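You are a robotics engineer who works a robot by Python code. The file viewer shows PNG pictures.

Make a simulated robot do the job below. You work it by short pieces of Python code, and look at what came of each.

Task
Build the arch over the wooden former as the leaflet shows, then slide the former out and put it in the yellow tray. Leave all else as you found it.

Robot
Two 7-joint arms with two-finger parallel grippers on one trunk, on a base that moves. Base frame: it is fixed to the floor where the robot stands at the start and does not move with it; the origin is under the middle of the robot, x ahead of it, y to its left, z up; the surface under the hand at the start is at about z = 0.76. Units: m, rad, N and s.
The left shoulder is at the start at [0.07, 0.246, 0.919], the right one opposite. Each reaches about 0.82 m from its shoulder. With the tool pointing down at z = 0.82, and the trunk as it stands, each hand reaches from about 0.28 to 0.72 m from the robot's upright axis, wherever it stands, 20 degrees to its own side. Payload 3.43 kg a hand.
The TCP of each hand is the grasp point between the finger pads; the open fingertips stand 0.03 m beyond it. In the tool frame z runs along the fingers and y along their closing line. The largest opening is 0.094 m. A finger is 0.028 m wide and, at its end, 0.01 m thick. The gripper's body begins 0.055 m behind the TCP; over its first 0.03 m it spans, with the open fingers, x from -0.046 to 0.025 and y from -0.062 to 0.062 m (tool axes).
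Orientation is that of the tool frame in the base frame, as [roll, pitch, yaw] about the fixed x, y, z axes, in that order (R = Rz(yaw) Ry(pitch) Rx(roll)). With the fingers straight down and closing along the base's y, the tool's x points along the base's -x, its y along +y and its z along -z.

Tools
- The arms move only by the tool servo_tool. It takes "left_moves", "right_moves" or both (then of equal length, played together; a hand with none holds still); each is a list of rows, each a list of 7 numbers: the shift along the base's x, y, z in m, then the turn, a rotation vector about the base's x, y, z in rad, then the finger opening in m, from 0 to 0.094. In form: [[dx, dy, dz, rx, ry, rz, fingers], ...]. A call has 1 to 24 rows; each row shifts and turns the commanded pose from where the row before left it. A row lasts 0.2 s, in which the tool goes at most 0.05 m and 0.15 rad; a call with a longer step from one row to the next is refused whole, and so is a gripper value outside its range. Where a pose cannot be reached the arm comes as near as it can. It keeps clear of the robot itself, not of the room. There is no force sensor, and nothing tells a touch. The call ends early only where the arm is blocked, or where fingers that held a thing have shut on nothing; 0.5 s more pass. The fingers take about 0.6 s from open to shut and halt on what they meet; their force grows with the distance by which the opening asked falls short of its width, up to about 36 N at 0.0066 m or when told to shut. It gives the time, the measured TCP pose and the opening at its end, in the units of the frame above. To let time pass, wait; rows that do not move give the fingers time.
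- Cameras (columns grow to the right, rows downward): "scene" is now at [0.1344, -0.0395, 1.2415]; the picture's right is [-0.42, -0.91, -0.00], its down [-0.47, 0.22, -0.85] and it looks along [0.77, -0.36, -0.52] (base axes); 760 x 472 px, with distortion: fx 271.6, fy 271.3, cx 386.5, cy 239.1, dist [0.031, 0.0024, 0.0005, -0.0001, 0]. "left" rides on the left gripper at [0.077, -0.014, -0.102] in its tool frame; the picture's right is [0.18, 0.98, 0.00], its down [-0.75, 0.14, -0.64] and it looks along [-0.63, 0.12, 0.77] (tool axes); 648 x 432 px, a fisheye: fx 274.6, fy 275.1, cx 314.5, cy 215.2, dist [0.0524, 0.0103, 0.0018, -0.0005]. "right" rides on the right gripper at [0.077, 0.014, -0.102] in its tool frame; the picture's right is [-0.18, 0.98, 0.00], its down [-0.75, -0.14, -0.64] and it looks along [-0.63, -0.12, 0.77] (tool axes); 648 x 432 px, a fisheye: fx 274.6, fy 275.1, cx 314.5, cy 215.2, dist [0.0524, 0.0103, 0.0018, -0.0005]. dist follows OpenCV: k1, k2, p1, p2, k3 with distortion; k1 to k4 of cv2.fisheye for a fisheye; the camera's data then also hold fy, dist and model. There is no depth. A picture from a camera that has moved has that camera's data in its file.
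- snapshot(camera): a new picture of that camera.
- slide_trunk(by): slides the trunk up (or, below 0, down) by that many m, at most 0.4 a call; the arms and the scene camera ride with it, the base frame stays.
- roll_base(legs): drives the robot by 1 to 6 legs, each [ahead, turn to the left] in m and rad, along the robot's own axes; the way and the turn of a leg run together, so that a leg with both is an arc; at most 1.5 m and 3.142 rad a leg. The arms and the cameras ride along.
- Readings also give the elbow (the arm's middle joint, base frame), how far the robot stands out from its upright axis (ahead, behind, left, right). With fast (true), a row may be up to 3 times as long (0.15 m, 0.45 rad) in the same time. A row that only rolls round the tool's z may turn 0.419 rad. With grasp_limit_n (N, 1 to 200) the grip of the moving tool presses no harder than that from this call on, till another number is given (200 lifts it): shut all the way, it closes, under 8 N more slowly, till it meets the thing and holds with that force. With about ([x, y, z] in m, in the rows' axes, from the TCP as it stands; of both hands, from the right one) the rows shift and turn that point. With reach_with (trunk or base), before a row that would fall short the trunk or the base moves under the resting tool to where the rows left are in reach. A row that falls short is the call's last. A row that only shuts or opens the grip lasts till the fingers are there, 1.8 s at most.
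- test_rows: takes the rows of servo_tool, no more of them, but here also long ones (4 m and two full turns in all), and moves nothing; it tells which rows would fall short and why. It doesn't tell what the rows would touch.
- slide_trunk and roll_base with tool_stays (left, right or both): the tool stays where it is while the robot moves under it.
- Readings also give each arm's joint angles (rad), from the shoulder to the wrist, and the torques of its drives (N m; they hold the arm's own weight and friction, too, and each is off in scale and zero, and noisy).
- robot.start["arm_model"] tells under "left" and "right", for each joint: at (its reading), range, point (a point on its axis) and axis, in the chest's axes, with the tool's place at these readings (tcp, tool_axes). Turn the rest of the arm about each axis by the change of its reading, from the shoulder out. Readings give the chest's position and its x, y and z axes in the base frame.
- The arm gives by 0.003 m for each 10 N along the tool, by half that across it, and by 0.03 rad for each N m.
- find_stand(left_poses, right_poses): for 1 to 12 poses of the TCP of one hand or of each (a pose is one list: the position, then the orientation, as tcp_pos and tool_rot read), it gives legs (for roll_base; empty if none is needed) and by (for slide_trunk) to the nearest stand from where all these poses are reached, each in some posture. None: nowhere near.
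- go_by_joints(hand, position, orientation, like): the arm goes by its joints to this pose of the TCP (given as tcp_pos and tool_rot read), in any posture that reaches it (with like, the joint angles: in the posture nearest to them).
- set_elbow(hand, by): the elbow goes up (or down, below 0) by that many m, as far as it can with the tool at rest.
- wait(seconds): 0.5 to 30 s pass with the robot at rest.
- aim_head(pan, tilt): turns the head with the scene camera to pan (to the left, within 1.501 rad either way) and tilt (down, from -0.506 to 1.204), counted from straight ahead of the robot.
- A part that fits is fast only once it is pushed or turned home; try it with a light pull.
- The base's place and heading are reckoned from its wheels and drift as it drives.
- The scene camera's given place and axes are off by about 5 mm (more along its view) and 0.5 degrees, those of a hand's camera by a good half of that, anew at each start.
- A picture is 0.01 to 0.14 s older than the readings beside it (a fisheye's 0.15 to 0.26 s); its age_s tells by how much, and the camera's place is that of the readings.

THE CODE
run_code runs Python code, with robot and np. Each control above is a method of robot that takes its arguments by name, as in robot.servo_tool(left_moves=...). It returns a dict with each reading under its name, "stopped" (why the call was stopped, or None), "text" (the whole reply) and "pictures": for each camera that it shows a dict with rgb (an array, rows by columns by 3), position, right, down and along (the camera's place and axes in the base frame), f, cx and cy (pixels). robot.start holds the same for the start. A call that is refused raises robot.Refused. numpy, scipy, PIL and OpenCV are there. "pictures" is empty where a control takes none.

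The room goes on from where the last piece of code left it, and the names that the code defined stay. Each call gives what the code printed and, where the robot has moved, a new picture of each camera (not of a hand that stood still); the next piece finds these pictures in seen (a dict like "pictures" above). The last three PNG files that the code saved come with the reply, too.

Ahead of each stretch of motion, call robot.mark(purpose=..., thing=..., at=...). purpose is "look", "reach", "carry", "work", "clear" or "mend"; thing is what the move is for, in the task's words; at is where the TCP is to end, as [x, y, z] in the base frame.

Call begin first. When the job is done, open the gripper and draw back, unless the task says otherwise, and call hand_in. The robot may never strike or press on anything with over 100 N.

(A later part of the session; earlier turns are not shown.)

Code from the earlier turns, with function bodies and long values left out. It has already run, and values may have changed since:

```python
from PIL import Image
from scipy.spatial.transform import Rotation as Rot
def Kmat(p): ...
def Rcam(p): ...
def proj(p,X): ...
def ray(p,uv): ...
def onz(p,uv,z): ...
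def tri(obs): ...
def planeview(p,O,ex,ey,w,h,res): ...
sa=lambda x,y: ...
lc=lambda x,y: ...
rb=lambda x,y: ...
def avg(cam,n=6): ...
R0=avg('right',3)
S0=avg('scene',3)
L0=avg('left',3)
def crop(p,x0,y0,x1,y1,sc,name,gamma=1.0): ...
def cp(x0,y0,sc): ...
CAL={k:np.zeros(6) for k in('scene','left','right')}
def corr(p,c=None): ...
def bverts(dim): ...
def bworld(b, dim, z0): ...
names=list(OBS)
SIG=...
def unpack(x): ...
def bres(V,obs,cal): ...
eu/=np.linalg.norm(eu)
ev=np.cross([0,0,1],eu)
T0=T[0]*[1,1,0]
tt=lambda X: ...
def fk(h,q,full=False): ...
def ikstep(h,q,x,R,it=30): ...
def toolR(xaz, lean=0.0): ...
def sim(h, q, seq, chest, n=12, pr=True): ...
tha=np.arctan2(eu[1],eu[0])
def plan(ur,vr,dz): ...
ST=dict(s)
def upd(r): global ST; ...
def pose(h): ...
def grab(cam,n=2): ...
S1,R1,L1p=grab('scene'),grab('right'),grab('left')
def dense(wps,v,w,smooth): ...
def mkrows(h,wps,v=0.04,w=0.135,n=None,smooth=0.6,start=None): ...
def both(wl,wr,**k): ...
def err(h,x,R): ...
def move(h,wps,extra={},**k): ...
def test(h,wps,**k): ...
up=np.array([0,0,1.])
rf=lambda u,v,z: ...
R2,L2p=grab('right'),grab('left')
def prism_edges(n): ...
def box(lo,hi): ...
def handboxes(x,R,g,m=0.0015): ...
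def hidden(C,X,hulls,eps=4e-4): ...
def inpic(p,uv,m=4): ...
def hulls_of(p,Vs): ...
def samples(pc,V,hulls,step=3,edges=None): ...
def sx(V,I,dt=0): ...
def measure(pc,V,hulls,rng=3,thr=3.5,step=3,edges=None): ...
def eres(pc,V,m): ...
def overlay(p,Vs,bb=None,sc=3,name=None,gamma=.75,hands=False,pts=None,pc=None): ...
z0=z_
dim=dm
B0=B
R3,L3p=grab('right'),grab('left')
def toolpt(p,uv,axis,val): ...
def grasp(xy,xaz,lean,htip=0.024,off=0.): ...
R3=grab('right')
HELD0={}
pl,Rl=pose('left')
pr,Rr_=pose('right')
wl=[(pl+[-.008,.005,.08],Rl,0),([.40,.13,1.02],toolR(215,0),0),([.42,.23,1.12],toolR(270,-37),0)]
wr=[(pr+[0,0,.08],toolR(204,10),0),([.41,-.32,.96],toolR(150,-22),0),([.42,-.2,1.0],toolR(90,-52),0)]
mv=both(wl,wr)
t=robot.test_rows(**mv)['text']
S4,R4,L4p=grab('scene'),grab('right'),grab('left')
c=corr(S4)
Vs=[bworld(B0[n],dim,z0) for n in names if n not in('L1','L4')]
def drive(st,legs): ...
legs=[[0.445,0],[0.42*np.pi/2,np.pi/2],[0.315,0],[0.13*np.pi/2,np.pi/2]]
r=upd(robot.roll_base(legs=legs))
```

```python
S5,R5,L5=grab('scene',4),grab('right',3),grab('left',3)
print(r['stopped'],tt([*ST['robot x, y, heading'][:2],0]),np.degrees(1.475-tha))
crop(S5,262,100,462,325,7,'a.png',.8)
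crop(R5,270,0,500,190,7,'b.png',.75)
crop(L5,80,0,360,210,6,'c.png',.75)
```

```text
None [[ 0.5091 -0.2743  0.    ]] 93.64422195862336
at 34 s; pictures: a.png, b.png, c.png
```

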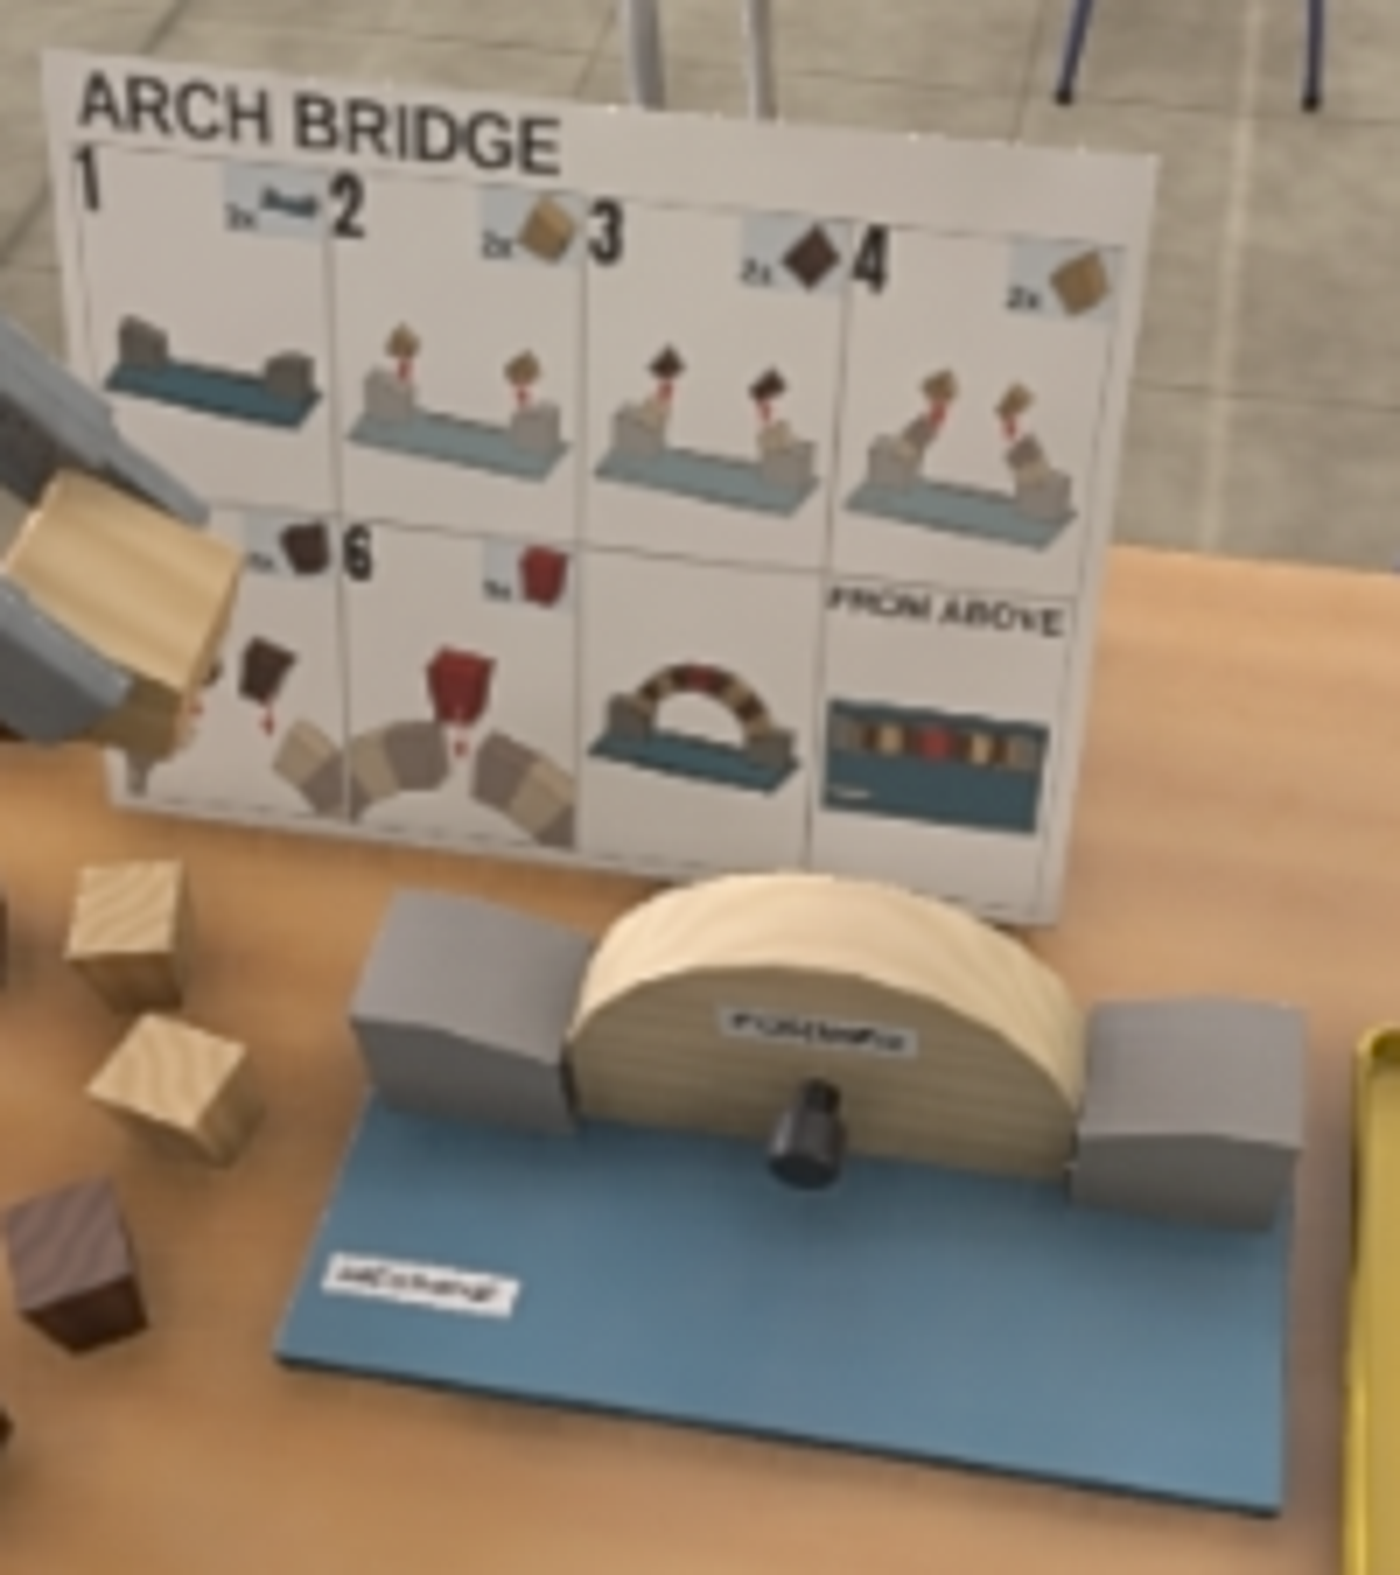

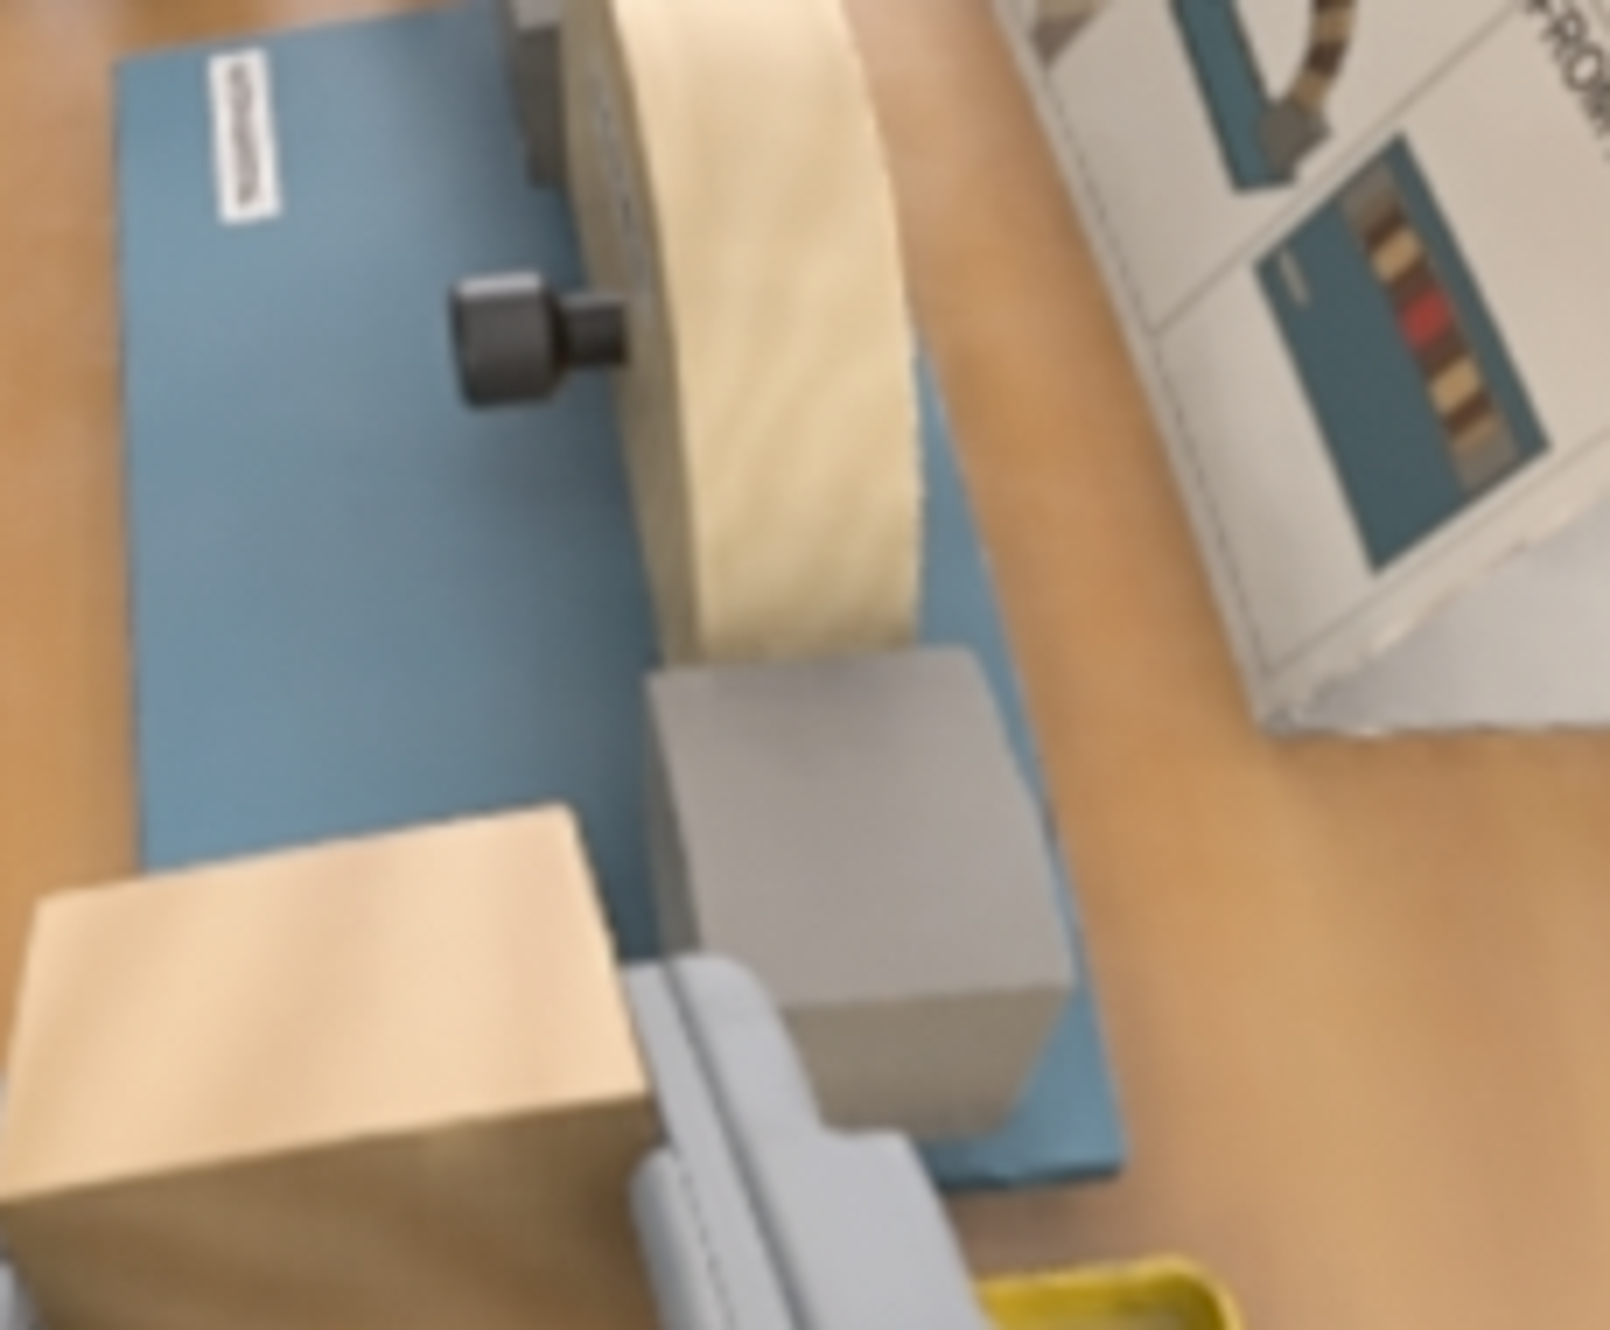

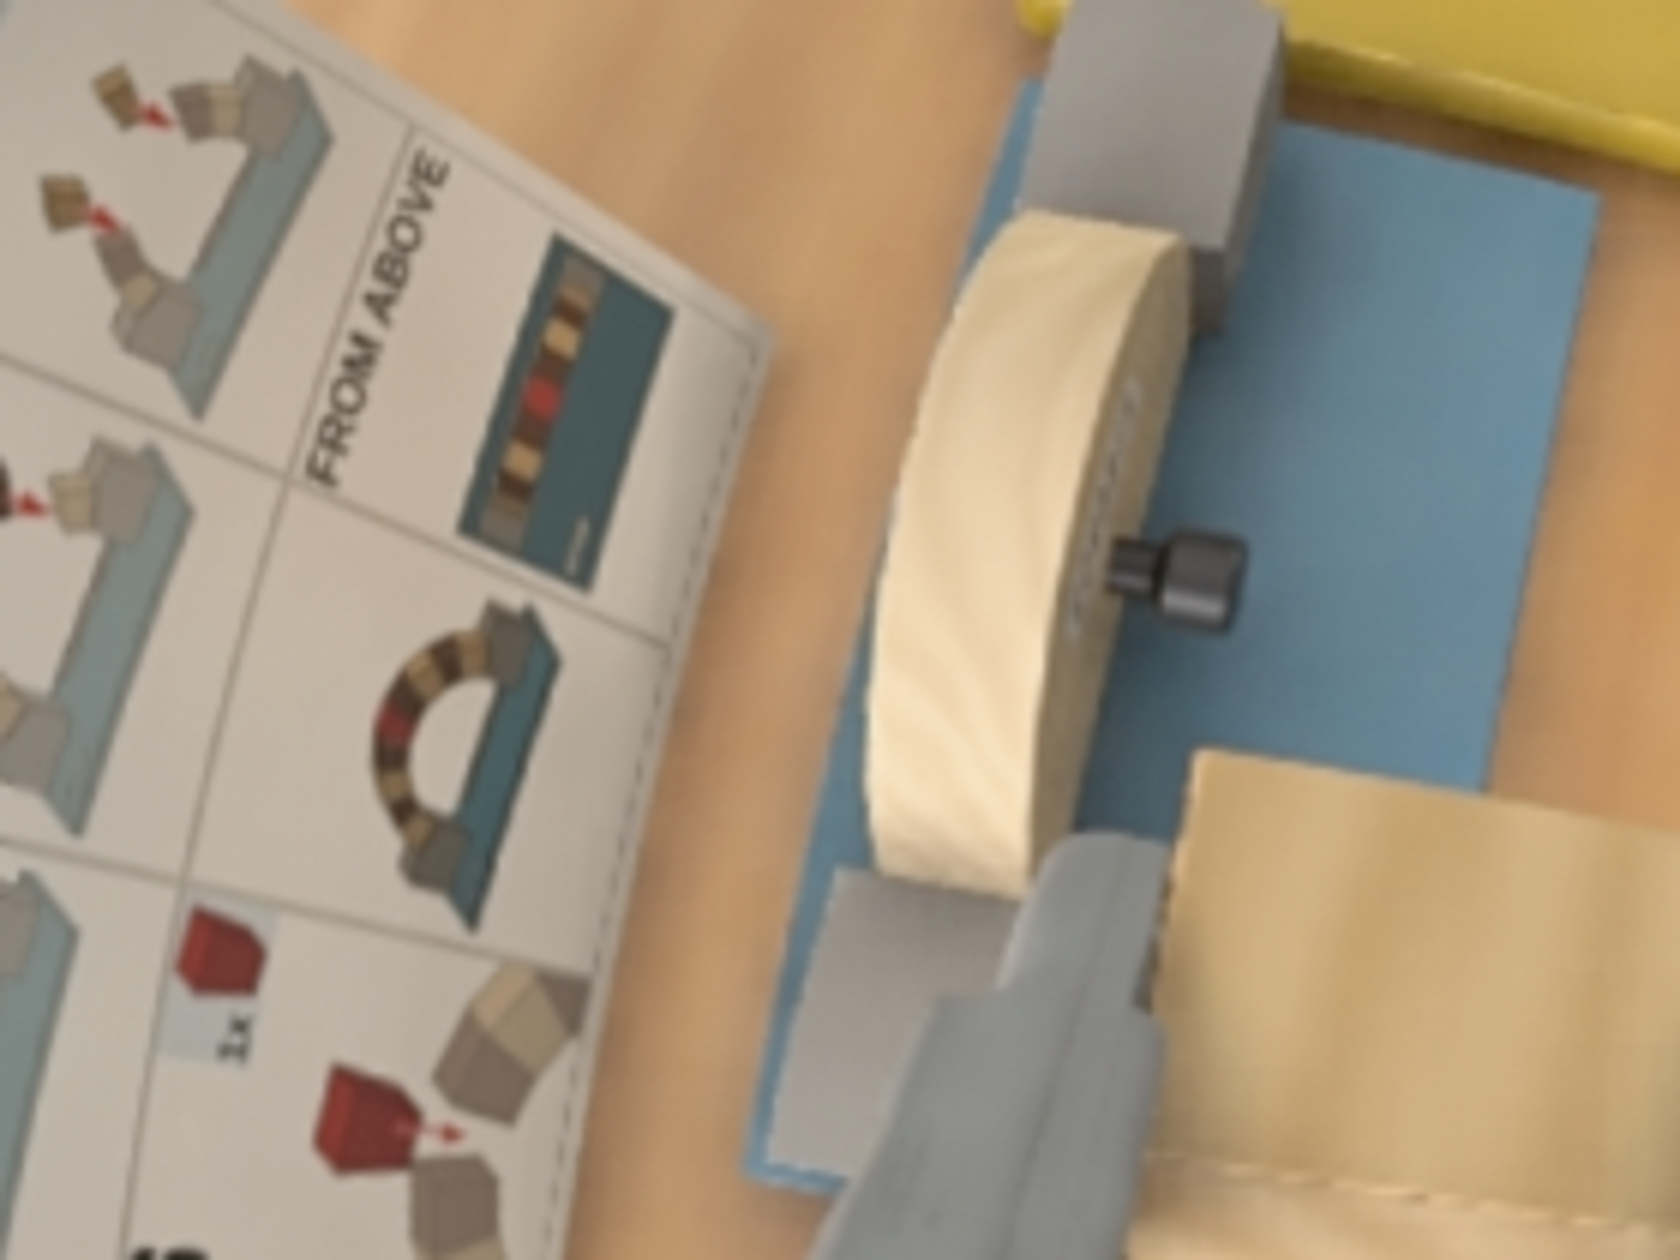

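```python
s5=cp(262,100,7);r5=cp(270,0,7);l5=cp(80,0,6)
cS,cR,cL=corr(S5),corr(R5),corr(L5)
pts={'plateFL':[(cS,s5([(275,1352)])[0]),(cR,r5([(112,60)])[0])],
'plateFR':[(cS,s5([(1283,1505)])[0]),(cL,l5([(1603,193)])[0])],
'RabInF':[(cS,s5([(1080,1138)])[0]),(cR,r5([(648,678)])[0]),(cL,l5([(1225,250)])[0])],
'RabInB':[(cS,s5([(1095,1005)])[0]),(cR,r5([(972,647)])[0])],
'RabOutB':[(cS,s5([(1305,1003)])[0]),(cR,r5([(1075,982)])[0])],
'RabOutF':[(cS,s5([(1300,1148)])[0]),(cL,l5([(1283,12)])[0])],
'LabInB':[(cS,s5([(597,940)])[0]),(cL,l5([(835,868)])[0])],
'LabOutB':[(cS,s5([(400,888)])[0]),(cL,l5([(767,1162)])[0])],
'knob':[(cS,s5([(808,1148)])[0]),(cR,r5([(503,340)])[0]),(cL,l5([(1203,582)])[0])]}
PT={k:tri(v) for k,v in pts.items()}
for k,v in PT.items():print(k,v)
ex=PT['plateFR'][0]-PT['plateFL'][0];ya=np.arctan2(ex[1],ex[0]);print(np.degrees(ya))
Rz=lambda a:np.array([[np.cos(a),-np.sin(a),0],[np.sin(a),np.cos(a),0],[0,0,1.]])
Ry=lambda a:np.array([[np.cos(a),0,np.sin(a)],[0,1,0],[-np.sin(a),0,np.cos(a)]])
O=((PT['RabOutB'][0]+PT['LabOutB'][0])/2+(PT['RabOutF'][0]-PT['RabOutB'][0])/2)*[1,1,0];print(O)
for k,v in PT.items():print(k,(v[0]-O)@Rz(ya))
im=planeview(cS,O+Rz(ya)@[-.2,-.02,.92],Rz(ya)[:,0],[0,0,-1],.4,.18,.00025);Image.fromarray(im).save('a.png')
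```

```text
plateFL (array([ 0.5158, -0.4461,  0.7731]), [array([-0.2, -0.5]), array([-0.5,  0.6])])
plateFR (array([ 0.8714, -0.4958,  0.7832]), [array([ 0.4, -0.3]), array([0.3, 0.5])])
RabInF (array([ 0.8042, -0.3807,  0.8286]), [array([ 0.8, -0.7]), array([-1.2,  0.1]), array([-0.1,  1.1])])
RabInB (array([ 0.8097, -0.3204,  0.8247]), [array([-0.2, -0.6]), array([-1. ,  0.9])])
RabOutB (array([ 0.8845, -0.3301,  0.8402]), [array([0., 0.]), array([ 0., -0.])])
RabOutF (array([ 0.8775, -0.3912,  0.8435]), [array([ 0.6, -0.7]), array([0.7, 1.1])])
LabInB (array([ 0.6229, -0.2959,  0.8252]), [array([ 0.9, -0.7]), array([1.1, 1.6])])
LabOutB (array([ 0.5476, -0.2862,  0.8404]), [array([ 0.6, -0.3]), array([0.6, 1. ])])
knob (array([ 0.7075, -0.3831,  0.8203]), [array([ 0.7, -0.6]), array([-1. ,  0.3]), array([-0.1,  1. ])])
-7.967879492991767
[ 0.7126 -0.3387  0.    ]
plateFL [-0.18   -0.1336  0.7731]
plateFR [ 0.1791 -0.1336  0.7832]
RabInF [ 0.0966 -0.0289  0.8286]
RabInB [0.0937 0.0316 0.8247]
RabOutB [0.1691 0.0324 0.8402]
RabOutF [ 0.1706 -0.0291  0.8435]
LabInB [-0.0948  0.03    0.8252]
LabOutB [-0.1706  0.0291  0.8404]
knob [ 0.0011 -0.0446  0.8203]
at 34 s; pictures: a.png
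```

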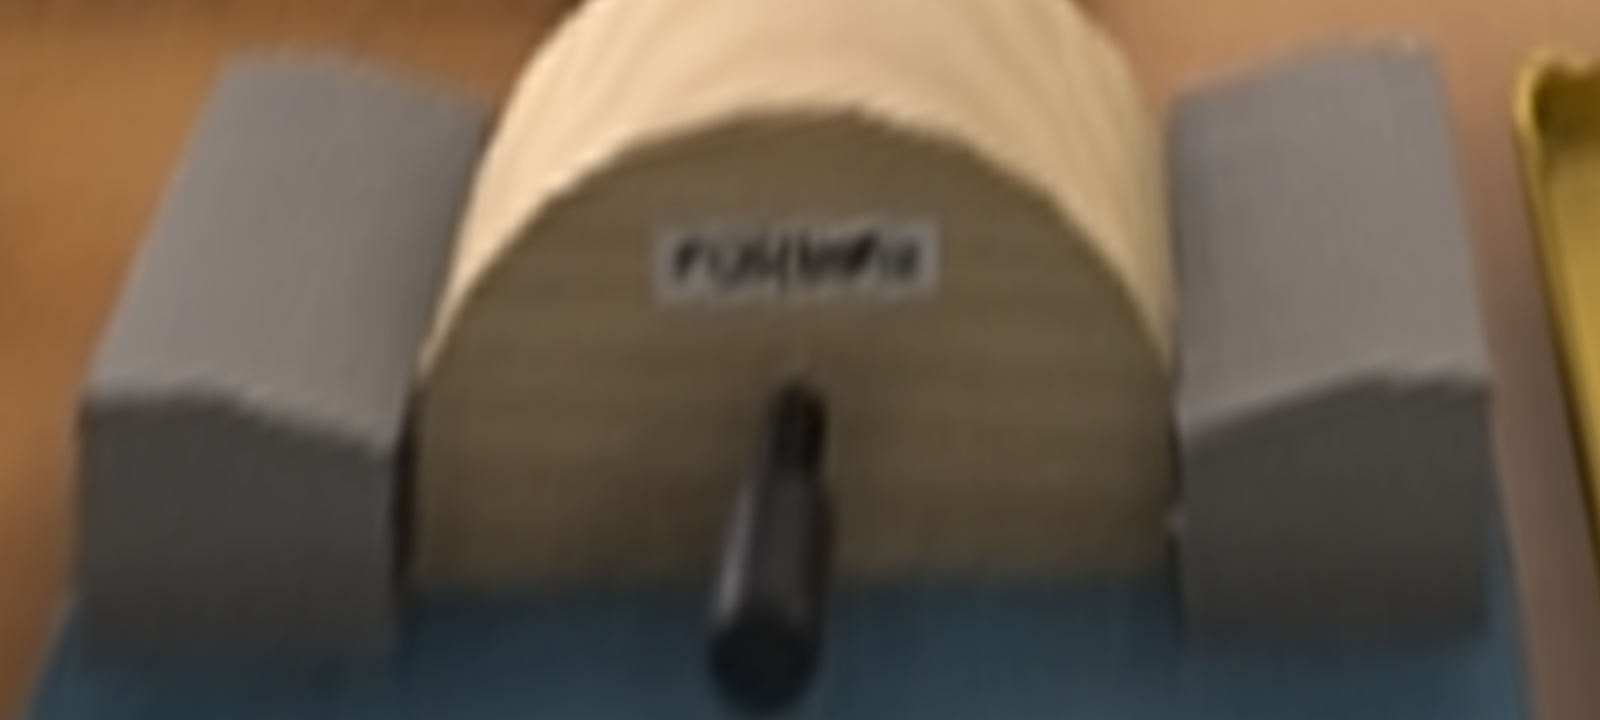

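```python
import time
from scipy.sparse import lil_matrix
P={};PRI={}
for k in CAL:P['cal_'+k]=CAL[k]*0.7;PRI['cal_'+k]=(np.zeros(6),SIG[k])
O0=T0+eu*.461+ev*.231
P['st0']=np.r_[O0[:2],tha-.005];P['st1']=P['st0']+[-.011,-.007,0];P['st2']=np.r_[O[:2],ya]
P['z0']=np.array([z0]);P['dim']=dim.copy()
P['plate']=np.array([.18,-.133,.058,.772])
P['ab']=np.array([.094,.169,.823,.142,.837,.030]) # inner x, outer x, springing z, knee x, top z, half depth
P['fpose']=np.zeros(3);P['fdim']=np.array([.019,.095,.797,np.radians(16.67)]) # half thickness, corner radius, centre z, facet angle
P['knob']=np.array([-.0445,.818,.0115,.0105])
PRI['knob']=(P['knob'].copy(),np.full(4,.005))
for n in names:P['b_'+n]=np.r_[((np.r_[B0[n][:2],0]-O0)@Rz(P['st0'][2]))[:2],B0[n][2]-P['st0'][2]]
for h in HELD0:
    t_,R_=HELD0[h];P['held_'+h+'0']=np.array([t_[0],t_[2],np.arctan2(R_[0,2],R_[2,2]),0,0,0])
    PRI['held_'+h+'0']=(P['held_'+h+'0'].copy(),np.array([.002,.002,.02,.0002,.004,.004]))
def xprism(prof,hd): prof=np.array(prof);return np.r_[np.c_[prof[:,0],np.full(len(prof),-hd),prof[:,1]],np.c_[prof[:,0],np.full(len(prof),hd),prof[:,1]]]
def heldT(v): return np.array([v[0],v[3],v[1]]),Rot.from_rotvec([v[4],0,v[5]]).as_matrix()@Ry(v[2])
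def archT(v): return v[:3],Rot.from_rotvec([v[4],0,v[5]]).as_matrix()@Ry(v[3])
def shape(n,P):
    if n=='plate':a=P['plate'];return box([-a[0],a[1],P['z0'][0]],[a[0],a[2],a[3]])
    if n in('abL','abR'):
        a=P['ab'];sg=1 if n=='abR' else -1;zp=P['plate'][3]
        return xprism([(sg*a[0],zp),(sg*a[1],zp),(sg*a[1],a[4]),(sg*a[3],a[4]),(sg*a[0],a[2])],a[5])
    if n in('former','knob'):
        a=P['fdim'];zp=P['plate'][3]
        if n=='former':
            t=(np.arange(10)-4.5)*a[3];pr=list(np.c_[a[1]*np.sin(t),a[2]+a[1]*np.cos(t)]);V=xprism(pr+[(pr[-1][0],zp),(pr[0][0],zp)],a[0])
        else:
            k=P['knob'];t=np.arange(8)*np.pi/4;V=xprism(np.c_[k[2]*np.sin(t),k[1]+k[2]*np.cos(t)],k[3])+[0,k[0],0]
        return V@Rz(P['fpose'][2]).T+[*P['fpose'][:2],0]
    if n.startswith('b_'):b=P[n];return bverts(P['dim'])@Rz(b[2]-np.pi/2).T+[b[0],b[1],P['z0'][0]]
    if n.startswith('a_'):t_,R_=archT(P[n]);return bverts(P['dim'])@R_.T+t_
    if n.startswith('held'):t_,R_=heldT(P[n]);return bverts(P['dim'])@R_.T+t_
# nominal mount of the hand cameras in the tool frame
def mount(sg):
    c=np.array([.077,.0143*sg,-.102]);al=np.array([-.6313,-.1183*sg,.7665]);ri=np.array([-.1841*sg,.9829,0]);al/=np.linalg.norm(al);ri-=al*(al@ri);ri/=np.linalg.norm(ri)
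    return c,np.array([ri,np.cross(al,ri),al]).T
MNT={'left':mount(-1),'right':mount(1)}
def camof(p,P):
    """camera in the kit frame, and (hand cameras) the tool's pose in the kit frame"""
    st=P[p['st']];Rk=Rz(st[2]);e=P['e_'+p['id']];pos=(p['position']-[st[0],st[1],0])@Rk;R=Rk.T@p['R'];tool=None
    dR=Rot.from_rotvec(e[3:]).as_matrix()
    if p['cam']!='scene':
        c,Rm=MNT[p['cam']];Rt=R@Rm.T;xt=pos-Rt@c+e[:3];Rt=dR@Rt;tool=(xt,Rt);pos=xt+Rt@c;R=Rt@Rm
    else: pos=pos+e[:3];R=dR@R
    c=P['cal_'+p['cam']];q=dict(p);q['position']=pos+R@c[:3];q['right'],q['down'],q['along']=(R@Rot.from_rotvec(c[3:]).as_matrix()).T
    q['hands']={h:((x_-[st[0],st[1],0])@Rk,Rk.T@R_,g) for h,(x_,R_,g) in p['hands'].items()}
    if tool:q['hands'][p['cam']]=(*tool,p['hands'][p['cam']][2])
    return q
def shapes(q,P,ns,cache=None):
    o={};cache={} if cache is None else cache
    for n in ns:
        if n not in cache:cache[n]=shape(n,P)
        V=cache[n]
        if n.startswith('held'):x_,R_,_=q['hands']['left' if 'left' in n else 'right'];V=V@R_.T+x_
        o[n]=V
    return o
ALL={}
def reg(p,id,st,objs):
    p.update(id=id,st=st,objs=list(objs),R=Rcam(p));ALL[id]=p;P['e_'+id]=np.zeros(6);PRI['e_'+id]=(np.zeros(6),np.r_[[.0007]*3,[.002]*3]);return p
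KIT=['plate','abL','abR','former','knob'];TB=['b_'+n for n in names];TB2=[b for b in TB if b not in('b_L1','b_L4')];HH=['held_left0','held_right0']
for id,p in dict(S0=S0,R0=R0,L0=L0,S1=S1,R1=R1,L1=L1p,R2=R2,L2=L2p).items():reg(p,id,'st0',(KIT if id not in('L2',) else [])+TB)
reg(R3,'R3','st0',TB2+HH);reg(L3p,'L3','st0',TB2+HH);reg(S4,'S4','st1',KIT+TB2+HH);reg(R4,'R4','st1',HH[1:]);reg(L4p,'L4','st1',HH[:1])
for id,p in dict(S5=S5,R5=R5,L5=L5).items():reg(p,id,'st2',KIT+TB2+HH)
def solve(pics,free,rngs=(3,2,1.5),sig=0.7,verbose=True,remeasure=True):
    free=list(free)+['e_'+p['id'] for p in pics];idx={};i=0
    for k in free:idx[k]=slice(i,i+len(P[k]));i+=len(P[k])
    def mk(x):return {**P,**{k:x[idx[k]] for k in free}}
    def pres(p,Q,cache):
        q=camof(p,Q);Vs=shapes(q,Q,p['M'],cache)
        if not Vs:return np.zeros(0)
        X=np.concatenate([sx(Vs[n],m['I']) for n,m in p['M'].items()]);a,b,w=p['MM']
        return ((proj(q,X)-a)*b).sum(1)*w
    for rng in rngs:
        for p in pics:
            if not remeasure and 'M' in p: continue
            q=camof(p,P);Vs=shapes(q,P,p['objs']);hl=hulls_of(q,Vs.values())
            p['M']={n:m for n in Vs if n not in p.get('skip',()) and (m:=measure(q,Vs[n],hl,rng=rng)) is not None}
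            if p['M']:p['MM']=[np.concatenate([m[k] for m in p['M'].values()]) for k in'qnw']
        x=np.concatenate([P[k] for k in free]);pm=x.copy();pw=np.full(len(x),1/.05)
        for k in free:
            if k in PRI:pm[idx[k]]=PRI[k][0];pw[idx[k]]=1/PRI[k][1]
        ne=len(x)-6*len(pics)
        def rr(x):Q=mk(x);c={};return [pres(p,Q,c) for p in pics]
        for it in range(2):
            r0=rr(x);off=np.r_[0,np.cumsum([len(a) for a in r0])];r0=np.concatenate(r0);J=np.zeros((len(r0),len(x)))
            for j in range(ne):y=x.copy();y[j]+=1e-6;J[:,j]=(np.concatenate(rr(y))-r0)/1e-6
            for j in range(6):
                y=x.copy();y[ne+j::6]+=1e-6;d=(np.concatenate(rr(y))-r0)/1e-6
                for a in range(len(pics)):J[off[a]:off[a+1],ne+6*a+j]=d[off[a]:off[a+1]]
            dx=np.zeros(len(x))
            for k_ in range(12):
                c_=max(.35,rng*.6*.7**k_) if it==0 else .35
                w=1/(1+((r0+J@dx)/c_)**2)/sig**2;H=J.T@(J*w[:,None])+np.diag(pw**2)
                dx=-np.linalg.solve(H,J.T@(w*r0)+pw**2*(x-pm))
            x=x+dx
        P.update({k:v.copy() for k,v in mk(x).items()})
        if verbose:print('rng',rng,'n',len(r0),'med',np.median(np.abs(r0+J@dx)).round(3))
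    sd=np.sqrt(np.diag(np.linalg.inv(H)));return {k:sd[idx[k]] for k in free}
def show(p,bb=None,sc=3,name='a.png',extra=(),**k):
    q=camof(p,P);return overlay(q,list(shapes(q,P,p['objs']).values())+list(extra),bb,sc,name,pc=q,**k)
t=time.time()
GL=['cal_scene','cal_left','cal_right','st0','st1','st2','z0','dim','plate','ab','fpose','fdim','knob']+TB+HH
sd=solve(list(ALL.values()),GL,rngs=(5,4,3,2,1.5));print(time.time()-t)
for k in sd:print(k,P[k]*1e3,'+-',np.round(sd[k]*1e3,1))
show(S5,(200,200,470,330),6,'a.png');show(R5,(240,0,470,230),6,'b.png',hands=True);show(L5,(180,0,400,240),6,'c.png',hands=True);
```

```text
rng 5 n 7625 med 0.167
rng 4 n 7427 med 0.157
rng 3 n 7407 med 0.153
rng 2 n 7330 med 0.146
rng 1.5 n 7269 med 0.142
6.835764169692993
cal_scene [ 1.0773  1.6629 -4.4501  0.972   7.0333 -0.658 ] +- [0.7 0.8 1.3 1.3 1.4 1.2]
cal_left [-0.8271 -0.1428  5.0233  0.1108  3.1394  1.1171] +- [0.3 0.5 1.  1.1 1.2 1.1]
cal_right [-2.4491  2.2272  2.5273  0.9227  3.4388  3.3854] +- [0.3 0.5 1.  1.2 1.2 1.1]
st0 [ 765.4752 -341.8983 -159.3635] +- [0.6 0.6 1.4]
st1 [ 755.8628 -363.972  -189.0271] +- [1.1 1.5 1.8]
st2 [ 712.2524 -336.6777 -139.2871] +- [0.5 0.5 1.3]
z0 [761.3021] +- [0.6]
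dim [44.7301 39.329  27.3141 41.1672] +- [0.1 0.1 0.1 0.1]
plate [ 179.6777 -134.8525   54.9491  773.598 ] +- [0.3 0.2 0.2 0.6]
ab [ 95.6023 172.1943 824.8504 132.6017 839.0921  29.9158] +- [0.3 0.3 0.8 1.1 0.7 0.1]
fpose [-0.1559  0.0981 -1.0418] +- [0.2 0.1 1.5]
fdim [ 20.0128 100.163  793.5844 287.9209] +- [0.1 0.7 1.1 3. ]
knob [-43.7259 816.4403  13.7497  11.27  ] +- [3.6 0.7 0.3 3.6]
b_L1 [-361.4747 -146.3706 2143.2417] +- [0.5 0.3 4.7]
b_D1 [-281.752  -190.742  1458.0586] +- [0.4 0.3 3.7]
b_D2 [-256.0752 -115.5851 2138.3291] +- [0.4 0.2 5. ]
b_L2 [-247.166   -41.0511 2928.783 ] +- [0.4 0.2 5.5]
b_L3 [-292.4587   29.8506 1816.7873] +- [0.4 0.2 4.8]
b_D3 [-371.6947   25.0952 1955.7695] +- [0.5 0.2 4. ]
b_K [-405.438   -50.5075  217.8738] +- [0.6 0.3 2.8]
b_D4 [-402.4144  155.9983  188.2925] +- [0.6 0.3 3.4]
b_L4 [-400.7173  302.3053 1459.1167] +- [0.6 0.5 4.6]
held_left0 [    8.0817    42.7322 -2618.0304     0.0497    -0.1758     3.7294] +- [0.5 0.8 2.3 0.2 3.4 2.6]
held_right0 [    5.6638    54.0603 -2871.5246     0.1743     0.3152     0.6525] +- [0.6 0.8 2.1 0.2 3.3 2.5]
e_S0 [ 0.1482 -0.2958  0.0195 -1.5106  0.783   0.237 ] +- [0.6 0.6 0.6 1.3 1.2 1.2]
e_R0 [ 0.1989  0.1562  0.3388 -0.1515  1.1699 -0.1746] +- [0.4 0.4 0.4 1.3 1.4 1. ]
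e_L0 [ 0.0159 -0.3835  0.1314 -1.5817  0.4437 -1.6157] +- [0.4 0.4 0.4 1.3 1.3 1. ]
e_S1 [ 0.3442 -0.1757 -0.1677 -1.1582 -0.0356 -0.1062] +- [0.6 0.6 0.6 1.3 1.2 1.3]
e_R1 [-0.138   0.0921  0.5073  0.7544 -0.6997  0.2864] +- [0.5 0.5 0.5 1.3 1.4 1. ]
e_L1 [-0.2385  0.4543  0.2738 -0.1099  0.1446  0.4205] +- [0.5 0.5 0.5 1.3 1.3 1.1]
e_R2 [-0.7864  0.2623 -0.2125  1.0366  2.2156 -0.5574] +- [0.4 0.4 0.4 1.1 1.2 1. ]
e_L2 [ 0.8061  0.1754 -0.0054  2.6937  2.1312  1.6819] +- [0.4 0.4 0.4 1.1 1.4 1. ]
e_R3 [ 0.2288 -0.0322 -0.2103 -1.5147  0.2596  0.5255] +- [0.4 0.4 0.4 1.1 1.4 1.1]
e_L3 [-0.0961 -0.4367 -0.4184 -0.7735 -0.8195 -0.4487] +- [0.4 0.4 0.4 1.2 1.4 1.1]
e_S4 [-0.0238 -0.0381  0.033  -1.6771  0.681  -0.4138] +- [0.6 0.6 0.5 1.3 1.2 1.5]
e_R4 [-0.  0.  0.  0.  0.  0.] +- [0.7 0.7 0.7 2.  2.  2. ]
e_L4 [-0.  0. -0. -0.  0. -0.] +- [0.7 0.7 0.7 2.  2.  2. ]
e_S5 [-0.2133 -0.6404  0.3475 -1.9401  2.6564 -1.0781] +- [0.6 0.6 0.5 1.3 1.3 1.4]
e_R5 [ 0.5561  1.1232 -0.2638  0.5032 -2.2163 -0.6691] +- [0.5 0.5 0.5 1.5 1.5 1.4]
e_L5 [-0.5991 -0.6281 -0.5741 -0.8965  2.425  -0.09  ] +- [0.6 0.5 0.6 1.4 1.5 1.4]
at 34 s; pictures: a.png, b.png, c.png
```

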